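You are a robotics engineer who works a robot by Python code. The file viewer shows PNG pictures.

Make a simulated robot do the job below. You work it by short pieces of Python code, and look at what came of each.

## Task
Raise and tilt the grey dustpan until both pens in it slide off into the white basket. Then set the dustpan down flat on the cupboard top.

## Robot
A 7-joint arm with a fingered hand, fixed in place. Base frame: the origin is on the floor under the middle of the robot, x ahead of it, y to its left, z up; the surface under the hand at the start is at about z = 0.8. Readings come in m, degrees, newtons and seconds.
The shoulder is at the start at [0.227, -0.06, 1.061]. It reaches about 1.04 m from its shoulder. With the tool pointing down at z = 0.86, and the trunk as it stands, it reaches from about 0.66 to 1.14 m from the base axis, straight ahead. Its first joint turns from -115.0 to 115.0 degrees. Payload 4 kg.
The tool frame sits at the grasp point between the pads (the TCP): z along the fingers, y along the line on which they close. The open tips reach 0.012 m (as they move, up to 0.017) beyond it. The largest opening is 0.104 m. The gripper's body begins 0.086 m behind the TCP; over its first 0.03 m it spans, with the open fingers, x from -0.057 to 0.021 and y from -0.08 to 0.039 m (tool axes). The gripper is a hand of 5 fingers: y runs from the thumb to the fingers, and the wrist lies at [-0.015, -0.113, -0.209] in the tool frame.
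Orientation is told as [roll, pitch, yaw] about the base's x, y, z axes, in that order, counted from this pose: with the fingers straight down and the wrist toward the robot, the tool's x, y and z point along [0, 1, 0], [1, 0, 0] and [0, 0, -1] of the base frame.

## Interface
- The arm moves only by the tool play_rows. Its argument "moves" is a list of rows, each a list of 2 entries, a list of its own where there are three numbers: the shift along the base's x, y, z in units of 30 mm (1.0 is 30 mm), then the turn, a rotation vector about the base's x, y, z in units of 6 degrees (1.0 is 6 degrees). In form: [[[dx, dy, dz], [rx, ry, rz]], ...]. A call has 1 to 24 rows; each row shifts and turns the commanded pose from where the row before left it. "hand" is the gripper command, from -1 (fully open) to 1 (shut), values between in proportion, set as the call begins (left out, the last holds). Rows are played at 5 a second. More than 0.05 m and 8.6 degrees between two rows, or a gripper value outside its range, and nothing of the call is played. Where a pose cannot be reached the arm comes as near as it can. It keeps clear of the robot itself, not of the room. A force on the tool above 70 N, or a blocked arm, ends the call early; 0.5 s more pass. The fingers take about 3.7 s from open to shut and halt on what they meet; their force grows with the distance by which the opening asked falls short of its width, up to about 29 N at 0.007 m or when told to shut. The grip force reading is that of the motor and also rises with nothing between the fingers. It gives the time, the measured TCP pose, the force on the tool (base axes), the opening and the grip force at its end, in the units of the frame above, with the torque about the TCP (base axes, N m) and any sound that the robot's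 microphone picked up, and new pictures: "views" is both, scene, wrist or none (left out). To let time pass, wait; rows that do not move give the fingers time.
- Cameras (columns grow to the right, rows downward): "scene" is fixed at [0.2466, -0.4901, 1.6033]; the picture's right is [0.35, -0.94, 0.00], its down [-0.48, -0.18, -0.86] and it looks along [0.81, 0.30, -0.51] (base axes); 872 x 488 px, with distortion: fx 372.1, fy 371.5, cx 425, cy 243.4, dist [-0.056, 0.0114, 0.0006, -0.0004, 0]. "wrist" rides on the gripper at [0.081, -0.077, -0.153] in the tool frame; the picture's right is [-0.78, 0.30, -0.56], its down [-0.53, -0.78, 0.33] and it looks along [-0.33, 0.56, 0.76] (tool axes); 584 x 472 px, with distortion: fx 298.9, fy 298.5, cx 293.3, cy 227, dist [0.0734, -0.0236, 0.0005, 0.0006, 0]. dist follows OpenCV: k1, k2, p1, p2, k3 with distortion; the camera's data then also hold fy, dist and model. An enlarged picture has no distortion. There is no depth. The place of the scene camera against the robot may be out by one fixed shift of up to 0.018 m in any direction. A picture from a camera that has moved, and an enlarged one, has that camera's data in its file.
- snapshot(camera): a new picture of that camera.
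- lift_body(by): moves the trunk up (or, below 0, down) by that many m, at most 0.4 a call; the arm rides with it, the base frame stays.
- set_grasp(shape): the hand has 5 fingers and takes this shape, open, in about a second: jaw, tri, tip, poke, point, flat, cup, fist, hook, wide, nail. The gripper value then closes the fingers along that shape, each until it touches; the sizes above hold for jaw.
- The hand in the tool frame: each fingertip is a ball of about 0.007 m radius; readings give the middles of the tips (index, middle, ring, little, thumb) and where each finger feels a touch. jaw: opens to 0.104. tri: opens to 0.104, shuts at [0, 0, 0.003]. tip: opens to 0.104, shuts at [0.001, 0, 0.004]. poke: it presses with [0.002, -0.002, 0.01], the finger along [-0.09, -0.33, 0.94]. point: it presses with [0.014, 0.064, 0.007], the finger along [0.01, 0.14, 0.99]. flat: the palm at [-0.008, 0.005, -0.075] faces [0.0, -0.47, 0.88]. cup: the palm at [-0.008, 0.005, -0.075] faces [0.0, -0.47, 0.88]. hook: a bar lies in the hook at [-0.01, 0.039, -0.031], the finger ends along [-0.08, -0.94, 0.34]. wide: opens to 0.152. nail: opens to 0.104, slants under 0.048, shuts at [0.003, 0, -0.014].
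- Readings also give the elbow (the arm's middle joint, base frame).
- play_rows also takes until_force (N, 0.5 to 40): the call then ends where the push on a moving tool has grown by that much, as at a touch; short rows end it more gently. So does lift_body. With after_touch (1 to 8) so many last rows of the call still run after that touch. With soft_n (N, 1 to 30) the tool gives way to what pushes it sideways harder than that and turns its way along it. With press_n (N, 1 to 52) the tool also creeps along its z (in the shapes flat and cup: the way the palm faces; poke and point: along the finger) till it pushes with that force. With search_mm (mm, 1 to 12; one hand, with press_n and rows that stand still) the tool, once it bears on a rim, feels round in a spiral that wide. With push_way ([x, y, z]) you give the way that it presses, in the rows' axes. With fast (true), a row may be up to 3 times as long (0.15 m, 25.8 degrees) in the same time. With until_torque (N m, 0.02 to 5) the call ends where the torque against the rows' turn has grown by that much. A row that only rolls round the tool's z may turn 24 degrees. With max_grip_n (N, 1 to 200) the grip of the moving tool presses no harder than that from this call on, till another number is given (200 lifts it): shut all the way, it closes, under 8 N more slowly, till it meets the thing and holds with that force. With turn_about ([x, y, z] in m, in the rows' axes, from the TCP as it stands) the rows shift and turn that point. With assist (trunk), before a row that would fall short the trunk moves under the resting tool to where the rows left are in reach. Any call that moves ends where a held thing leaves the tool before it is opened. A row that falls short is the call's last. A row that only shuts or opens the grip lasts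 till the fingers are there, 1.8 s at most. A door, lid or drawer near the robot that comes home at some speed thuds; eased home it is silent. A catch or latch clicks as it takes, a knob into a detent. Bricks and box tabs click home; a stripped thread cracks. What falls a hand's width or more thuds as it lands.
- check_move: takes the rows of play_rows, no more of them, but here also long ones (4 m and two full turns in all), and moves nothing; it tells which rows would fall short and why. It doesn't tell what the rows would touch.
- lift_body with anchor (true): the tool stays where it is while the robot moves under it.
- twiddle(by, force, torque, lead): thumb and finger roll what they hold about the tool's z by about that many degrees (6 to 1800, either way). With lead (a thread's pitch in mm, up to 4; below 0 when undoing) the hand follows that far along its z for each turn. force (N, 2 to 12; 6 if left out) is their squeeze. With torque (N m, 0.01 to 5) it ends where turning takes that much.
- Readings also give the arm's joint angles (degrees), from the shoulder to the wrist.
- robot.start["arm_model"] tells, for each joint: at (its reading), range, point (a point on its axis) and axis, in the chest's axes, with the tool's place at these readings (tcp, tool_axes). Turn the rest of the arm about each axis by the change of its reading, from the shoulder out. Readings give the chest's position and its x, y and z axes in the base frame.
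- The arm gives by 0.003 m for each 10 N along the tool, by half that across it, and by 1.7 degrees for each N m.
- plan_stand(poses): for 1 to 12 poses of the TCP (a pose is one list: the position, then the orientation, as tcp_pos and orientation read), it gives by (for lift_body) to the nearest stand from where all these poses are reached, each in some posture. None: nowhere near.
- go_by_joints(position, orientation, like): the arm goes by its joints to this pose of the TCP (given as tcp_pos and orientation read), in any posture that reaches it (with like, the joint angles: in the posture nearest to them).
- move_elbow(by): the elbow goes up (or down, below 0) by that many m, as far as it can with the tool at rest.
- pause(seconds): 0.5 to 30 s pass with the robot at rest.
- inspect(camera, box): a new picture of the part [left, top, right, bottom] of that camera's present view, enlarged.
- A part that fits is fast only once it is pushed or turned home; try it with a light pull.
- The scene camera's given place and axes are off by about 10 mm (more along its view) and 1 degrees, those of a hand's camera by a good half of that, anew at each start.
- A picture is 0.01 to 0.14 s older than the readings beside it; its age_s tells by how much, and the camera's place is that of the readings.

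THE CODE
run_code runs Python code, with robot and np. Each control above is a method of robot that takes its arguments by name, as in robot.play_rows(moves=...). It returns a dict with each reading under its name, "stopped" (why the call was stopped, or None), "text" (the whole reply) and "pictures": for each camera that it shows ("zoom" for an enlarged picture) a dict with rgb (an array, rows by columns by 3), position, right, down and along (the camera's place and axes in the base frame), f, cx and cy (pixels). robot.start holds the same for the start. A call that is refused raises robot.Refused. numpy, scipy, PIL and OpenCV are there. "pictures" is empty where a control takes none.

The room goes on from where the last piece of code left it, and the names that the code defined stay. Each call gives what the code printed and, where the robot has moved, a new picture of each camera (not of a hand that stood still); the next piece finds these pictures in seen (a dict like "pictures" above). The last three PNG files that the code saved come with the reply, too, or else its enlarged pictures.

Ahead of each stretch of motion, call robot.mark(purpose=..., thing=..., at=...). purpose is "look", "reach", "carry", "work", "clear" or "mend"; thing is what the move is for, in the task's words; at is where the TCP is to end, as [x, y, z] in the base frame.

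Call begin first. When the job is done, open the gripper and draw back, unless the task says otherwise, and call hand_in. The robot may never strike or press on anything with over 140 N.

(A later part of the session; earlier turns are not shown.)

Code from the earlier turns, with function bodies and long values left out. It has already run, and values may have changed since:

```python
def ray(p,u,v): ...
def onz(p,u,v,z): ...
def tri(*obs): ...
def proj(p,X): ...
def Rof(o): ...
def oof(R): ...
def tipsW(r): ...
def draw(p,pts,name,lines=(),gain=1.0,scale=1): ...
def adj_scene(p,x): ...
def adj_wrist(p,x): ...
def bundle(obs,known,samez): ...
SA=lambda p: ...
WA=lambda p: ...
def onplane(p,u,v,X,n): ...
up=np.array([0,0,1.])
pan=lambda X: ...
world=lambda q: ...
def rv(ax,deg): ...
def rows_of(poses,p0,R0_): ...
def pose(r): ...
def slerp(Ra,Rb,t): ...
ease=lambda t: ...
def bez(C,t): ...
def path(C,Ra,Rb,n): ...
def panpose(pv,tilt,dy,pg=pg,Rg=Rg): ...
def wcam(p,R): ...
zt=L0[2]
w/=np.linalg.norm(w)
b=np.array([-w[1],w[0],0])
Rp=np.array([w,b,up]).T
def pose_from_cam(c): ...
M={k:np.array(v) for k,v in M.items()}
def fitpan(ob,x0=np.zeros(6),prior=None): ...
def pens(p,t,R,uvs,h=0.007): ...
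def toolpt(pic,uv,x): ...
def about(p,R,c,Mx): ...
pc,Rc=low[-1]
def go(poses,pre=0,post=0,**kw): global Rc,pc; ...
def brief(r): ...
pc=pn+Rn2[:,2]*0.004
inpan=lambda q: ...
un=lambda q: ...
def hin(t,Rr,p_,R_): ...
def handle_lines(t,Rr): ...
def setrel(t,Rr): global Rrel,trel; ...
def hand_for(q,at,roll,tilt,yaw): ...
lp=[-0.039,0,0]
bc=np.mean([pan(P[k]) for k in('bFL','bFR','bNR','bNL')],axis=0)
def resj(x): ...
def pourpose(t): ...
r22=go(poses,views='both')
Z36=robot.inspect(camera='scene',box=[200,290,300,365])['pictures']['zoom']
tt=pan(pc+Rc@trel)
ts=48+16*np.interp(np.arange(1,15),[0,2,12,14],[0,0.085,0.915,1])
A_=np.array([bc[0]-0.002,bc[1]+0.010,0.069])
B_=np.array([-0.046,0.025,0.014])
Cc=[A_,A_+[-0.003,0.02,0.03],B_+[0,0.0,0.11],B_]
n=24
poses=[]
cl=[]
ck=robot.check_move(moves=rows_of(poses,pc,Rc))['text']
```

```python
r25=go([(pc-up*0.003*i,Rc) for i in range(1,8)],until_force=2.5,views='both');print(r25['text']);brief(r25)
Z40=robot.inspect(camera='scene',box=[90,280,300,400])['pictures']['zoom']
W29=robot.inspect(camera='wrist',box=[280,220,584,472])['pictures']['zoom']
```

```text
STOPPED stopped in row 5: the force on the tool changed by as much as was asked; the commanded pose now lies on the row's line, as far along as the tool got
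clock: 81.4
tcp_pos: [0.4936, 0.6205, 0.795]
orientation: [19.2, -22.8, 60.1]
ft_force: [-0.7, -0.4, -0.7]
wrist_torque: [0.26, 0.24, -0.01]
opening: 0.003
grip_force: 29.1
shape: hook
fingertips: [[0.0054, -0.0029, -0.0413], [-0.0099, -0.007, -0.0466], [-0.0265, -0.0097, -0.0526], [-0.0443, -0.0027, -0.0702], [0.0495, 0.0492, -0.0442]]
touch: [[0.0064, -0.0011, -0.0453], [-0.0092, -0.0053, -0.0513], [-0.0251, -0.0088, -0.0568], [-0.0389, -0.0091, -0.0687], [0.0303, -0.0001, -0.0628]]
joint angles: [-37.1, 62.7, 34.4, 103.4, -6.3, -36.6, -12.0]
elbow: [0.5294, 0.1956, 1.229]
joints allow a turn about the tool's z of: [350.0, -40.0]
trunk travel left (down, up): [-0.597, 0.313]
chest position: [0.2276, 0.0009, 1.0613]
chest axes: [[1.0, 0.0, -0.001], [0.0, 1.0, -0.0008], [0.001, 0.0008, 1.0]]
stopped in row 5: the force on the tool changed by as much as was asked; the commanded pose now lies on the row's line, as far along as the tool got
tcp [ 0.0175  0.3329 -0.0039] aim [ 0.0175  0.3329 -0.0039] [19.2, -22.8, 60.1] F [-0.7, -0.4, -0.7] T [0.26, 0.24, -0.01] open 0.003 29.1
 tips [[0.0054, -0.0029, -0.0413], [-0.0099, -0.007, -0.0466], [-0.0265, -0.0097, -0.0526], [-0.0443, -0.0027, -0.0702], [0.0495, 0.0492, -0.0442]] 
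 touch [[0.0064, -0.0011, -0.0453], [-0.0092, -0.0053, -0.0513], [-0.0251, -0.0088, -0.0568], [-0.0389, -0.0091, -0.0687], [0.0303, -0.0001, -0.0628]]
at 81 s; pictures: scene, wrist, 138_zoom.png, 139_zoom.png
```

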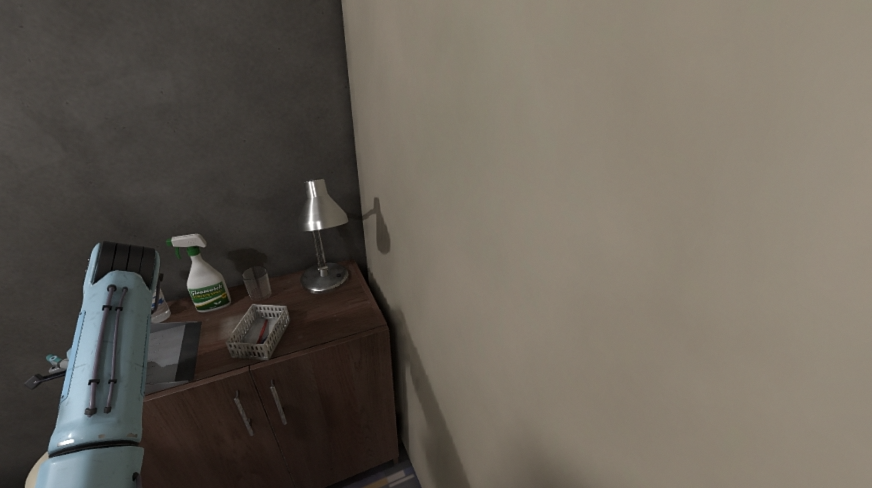

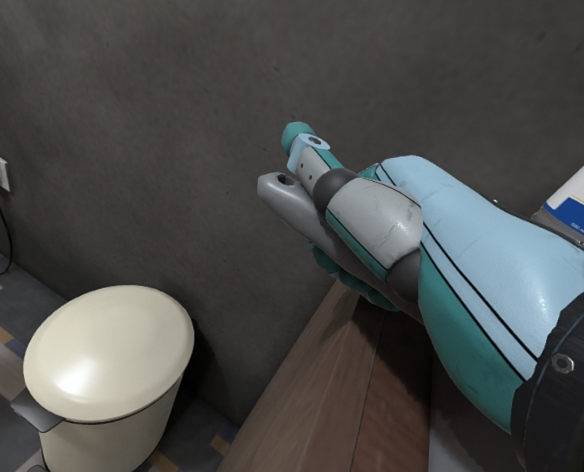

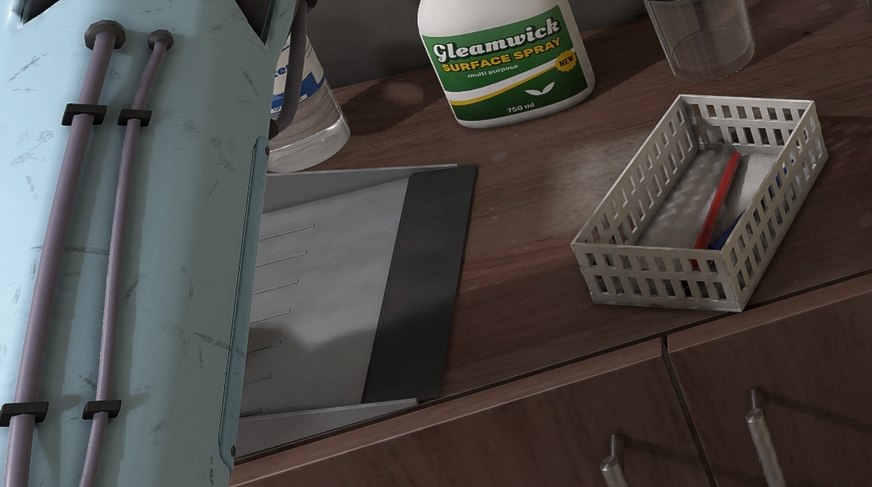

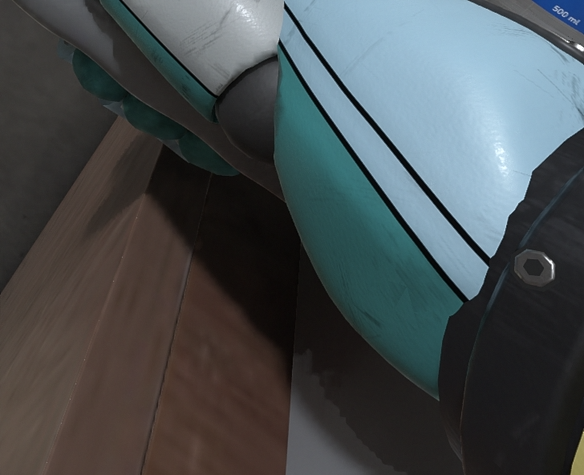

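```python
pend=pc+up*0.20-w*0.05+b*0.03
robot.mark(purpose='clear',thing='grey dustpan',at=pend.tolist())
r26=go([(pc+up*0.001,Rc),(pc+up*0.002,Rc)],pre=12,hand=-1,views='both');brief(r26)
print([un(q) for q in r26['fingertips']])
Z41=robot.inspect(camera='scene',box=[90,280,300,400])['pictures']['zoom']
W30=robot.inspect(camera='wrist',box=[170,110,440,340])['pictures']['zoom']
print([pan(x) for x in tipsW(r26)], pan(onz(WA(W30),256,143,zt+0.057)))
```

```text
tcp [0.0194 0.3316 0.0003] aim [ 0.0175  0.3329 -0.0019] [19.4, -22.8, 60.1] F [-1.0, -0.7, 2.1] T [0.02, -0.02, -0.03] open 0.0399 0.1
 tips [[0.0091, 0.0328, -0.0168], [-0.0112, 0.0364, -0.0113], [-0.0281, 0.0315, -0.0153], [-0.0469, 0.0218, -0.0306], [0.0505, 0.0472, -0.0412]] 
 touch [None, None, None, None, [0.0384, 0.017, -0.0522]]
[(0.0091, 0.0518, 0.0384), (-0.0112, 0.0576, 0.0415), (-0.0281, 0.0514, 0.0403), (-0.0469, 0.0357, 0.0313), (0.0505, 0.0531, 0.0101)]
[array([0.0407, 0.3405, 0.0304]), array([0.0529, 0.3259, 0.0208]), array([0.0538, 0.3082, 0.0172]), array([0.0482, 0.283 , 0.021 ]), array([0.0316, 0.3701, 0.0699])] [0.0077 0.3582 0.057 ]
at 85 s; pictures: scene, wrist, 142_zoom.png, 143_zoom.png
```

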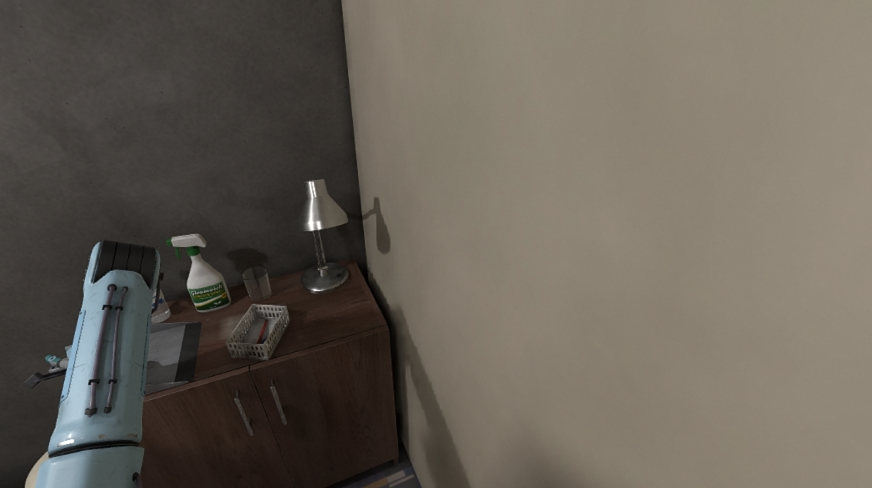

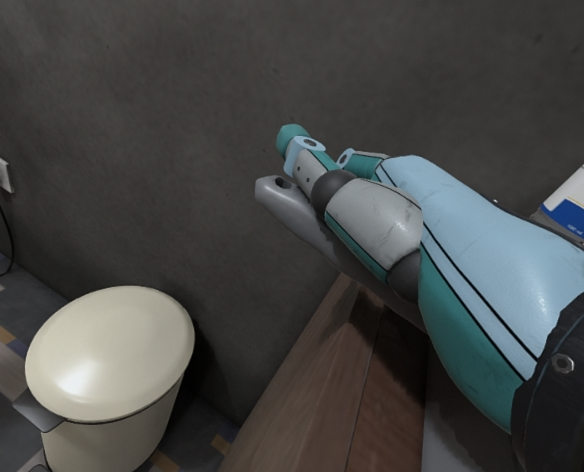

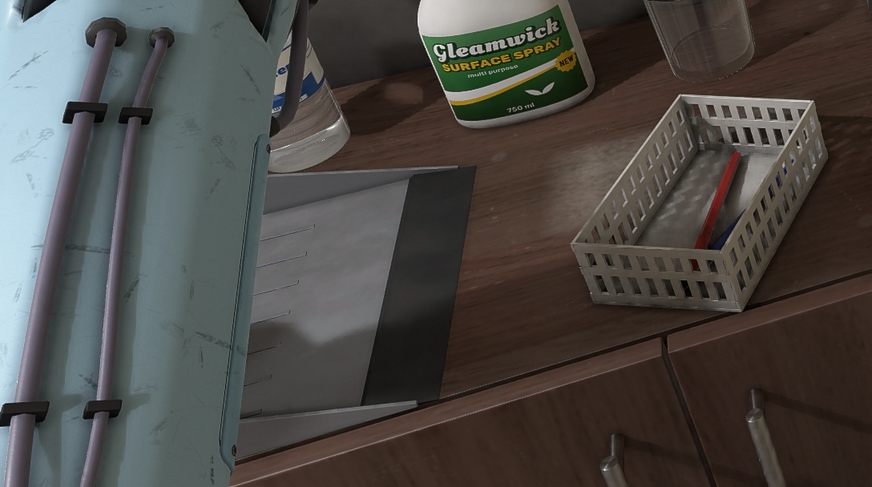

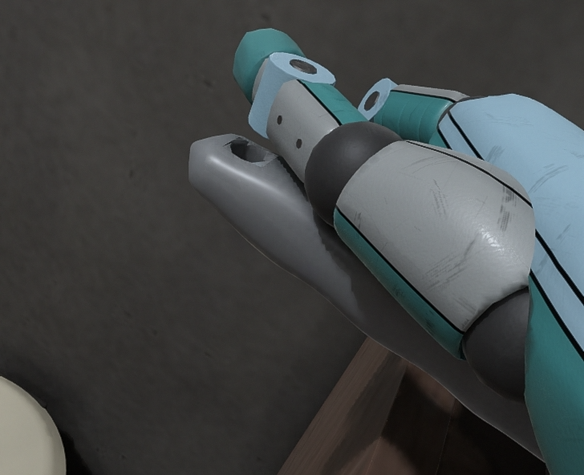

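```python
Re=Rof([2,-5,40]);n=14
Cc=[pc,pc+up*0.09,pc+up*0.17,pend]
poses=[(bez(Cc,ease(i/n)),slerp(Rc,Re,ease(np.clip((i-4)/(n-4),0,1)))) for i in range(1,n+1)]
r27=go(poses,views='both');print(r27['text'])
Z42=robot.inspect(camera='scene',box=[40,200,410,440])['pictures']['zoom']
Z43=robot.inspect(camera='scene',box=[200,280,320,370])['pictures']['zoom']
Z44=robot.inspect(camera='scene',box=[50,290,230,410])['pictures']['zoom']
```

```text
clock: 89.3
tcp_pos: [0.4384, 0.6068, 0.9964]
orientation: [2.3, -4.8, 40.2]
ft_force: [-0.7, 0.5, -0.3]
wrist_torque: [-0.06, -0.01, 0.01]
opening: 0.0399
grip_force: 0.0
shape: hook
fingertips: [[0.0091, 0.0328, -0.0168], [-0.0112, 0.0364, -0.0113], [-0.0281, 0.0315, -0.0153], [-0.0469, 0.0218, -0.0306], [0.0488, 0.0483, -0.0425]]
joint angles: [-60.4, 34.2, 23.8, 96.6, 106.3, -36.1, -86.0]
elbow: [0.3447, 0.1813, 1.3903]
joints allow a turn about the tool's z of: [120.0, -60.0]
trunk travel left (down, up): [-0.597, 0.313]
chest position: [0.2274, 0.0009, 1.0613]
chest axes: [[1.0, 0.0, -0.0007], [0.0, 1.0, -0.0008], [0.0007, 0.0008, 1.0]]
at 89 s; pictures: scene, wrist, 146_zoom.png, 147_zoom.png, 148_zoom.png
```

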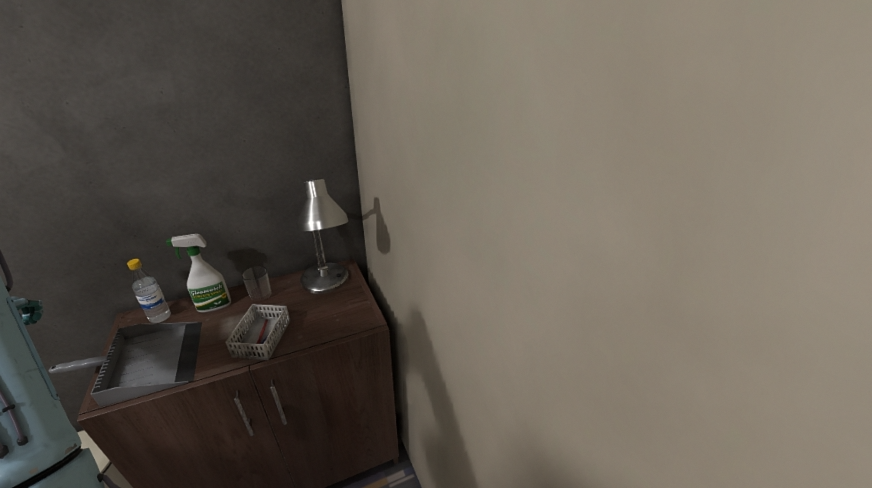

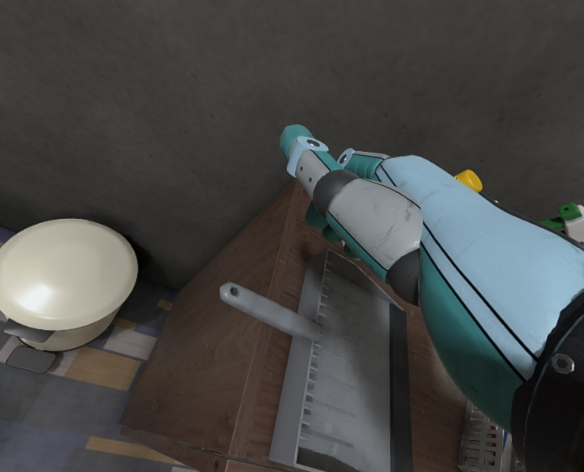

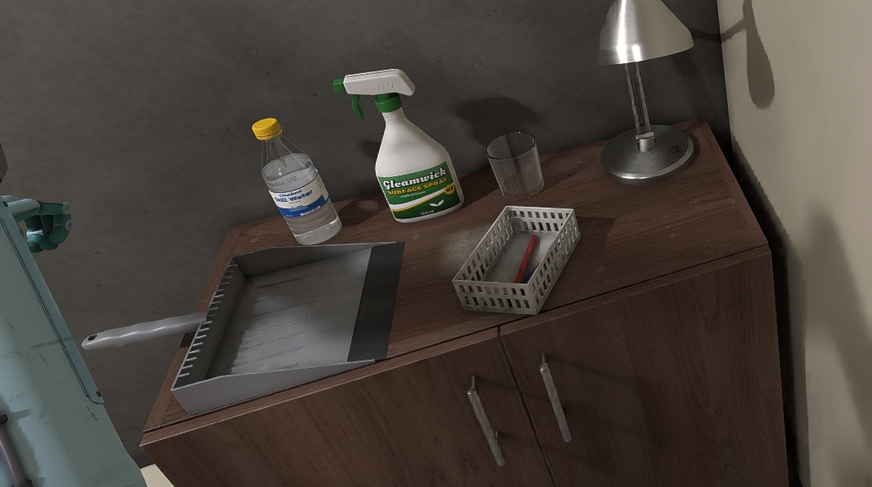

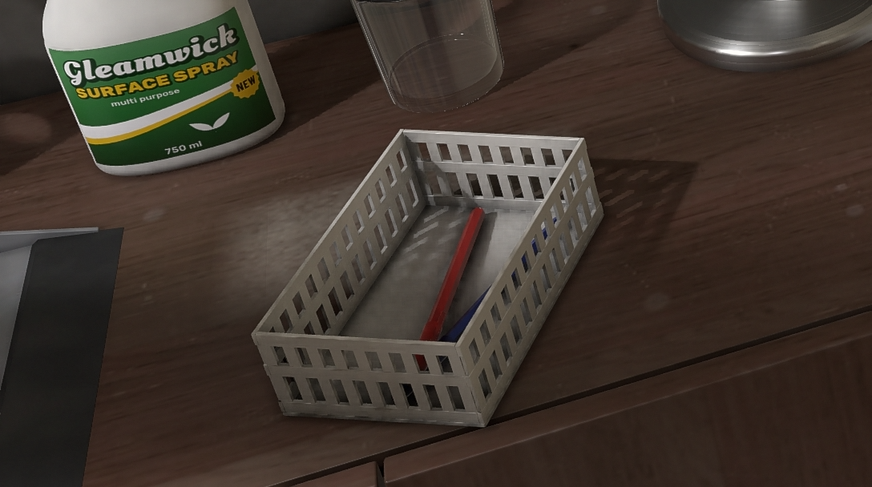

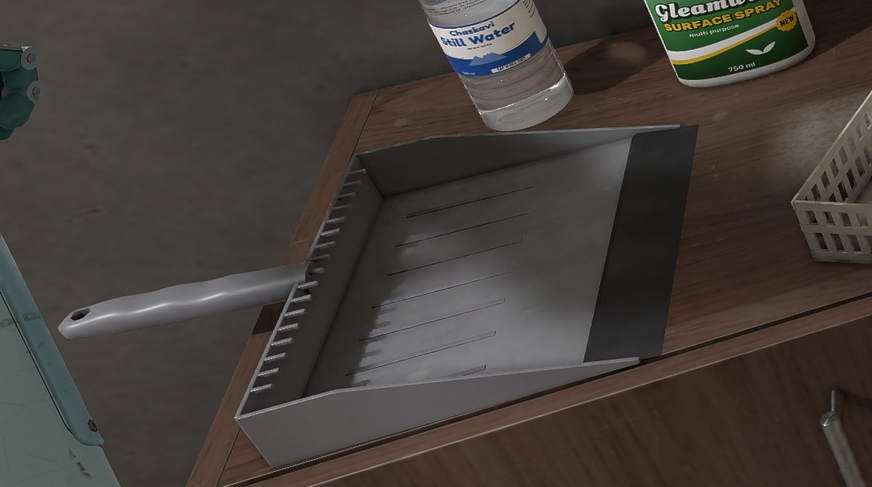

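Request:
hand_in()

```text
Handed in.
```

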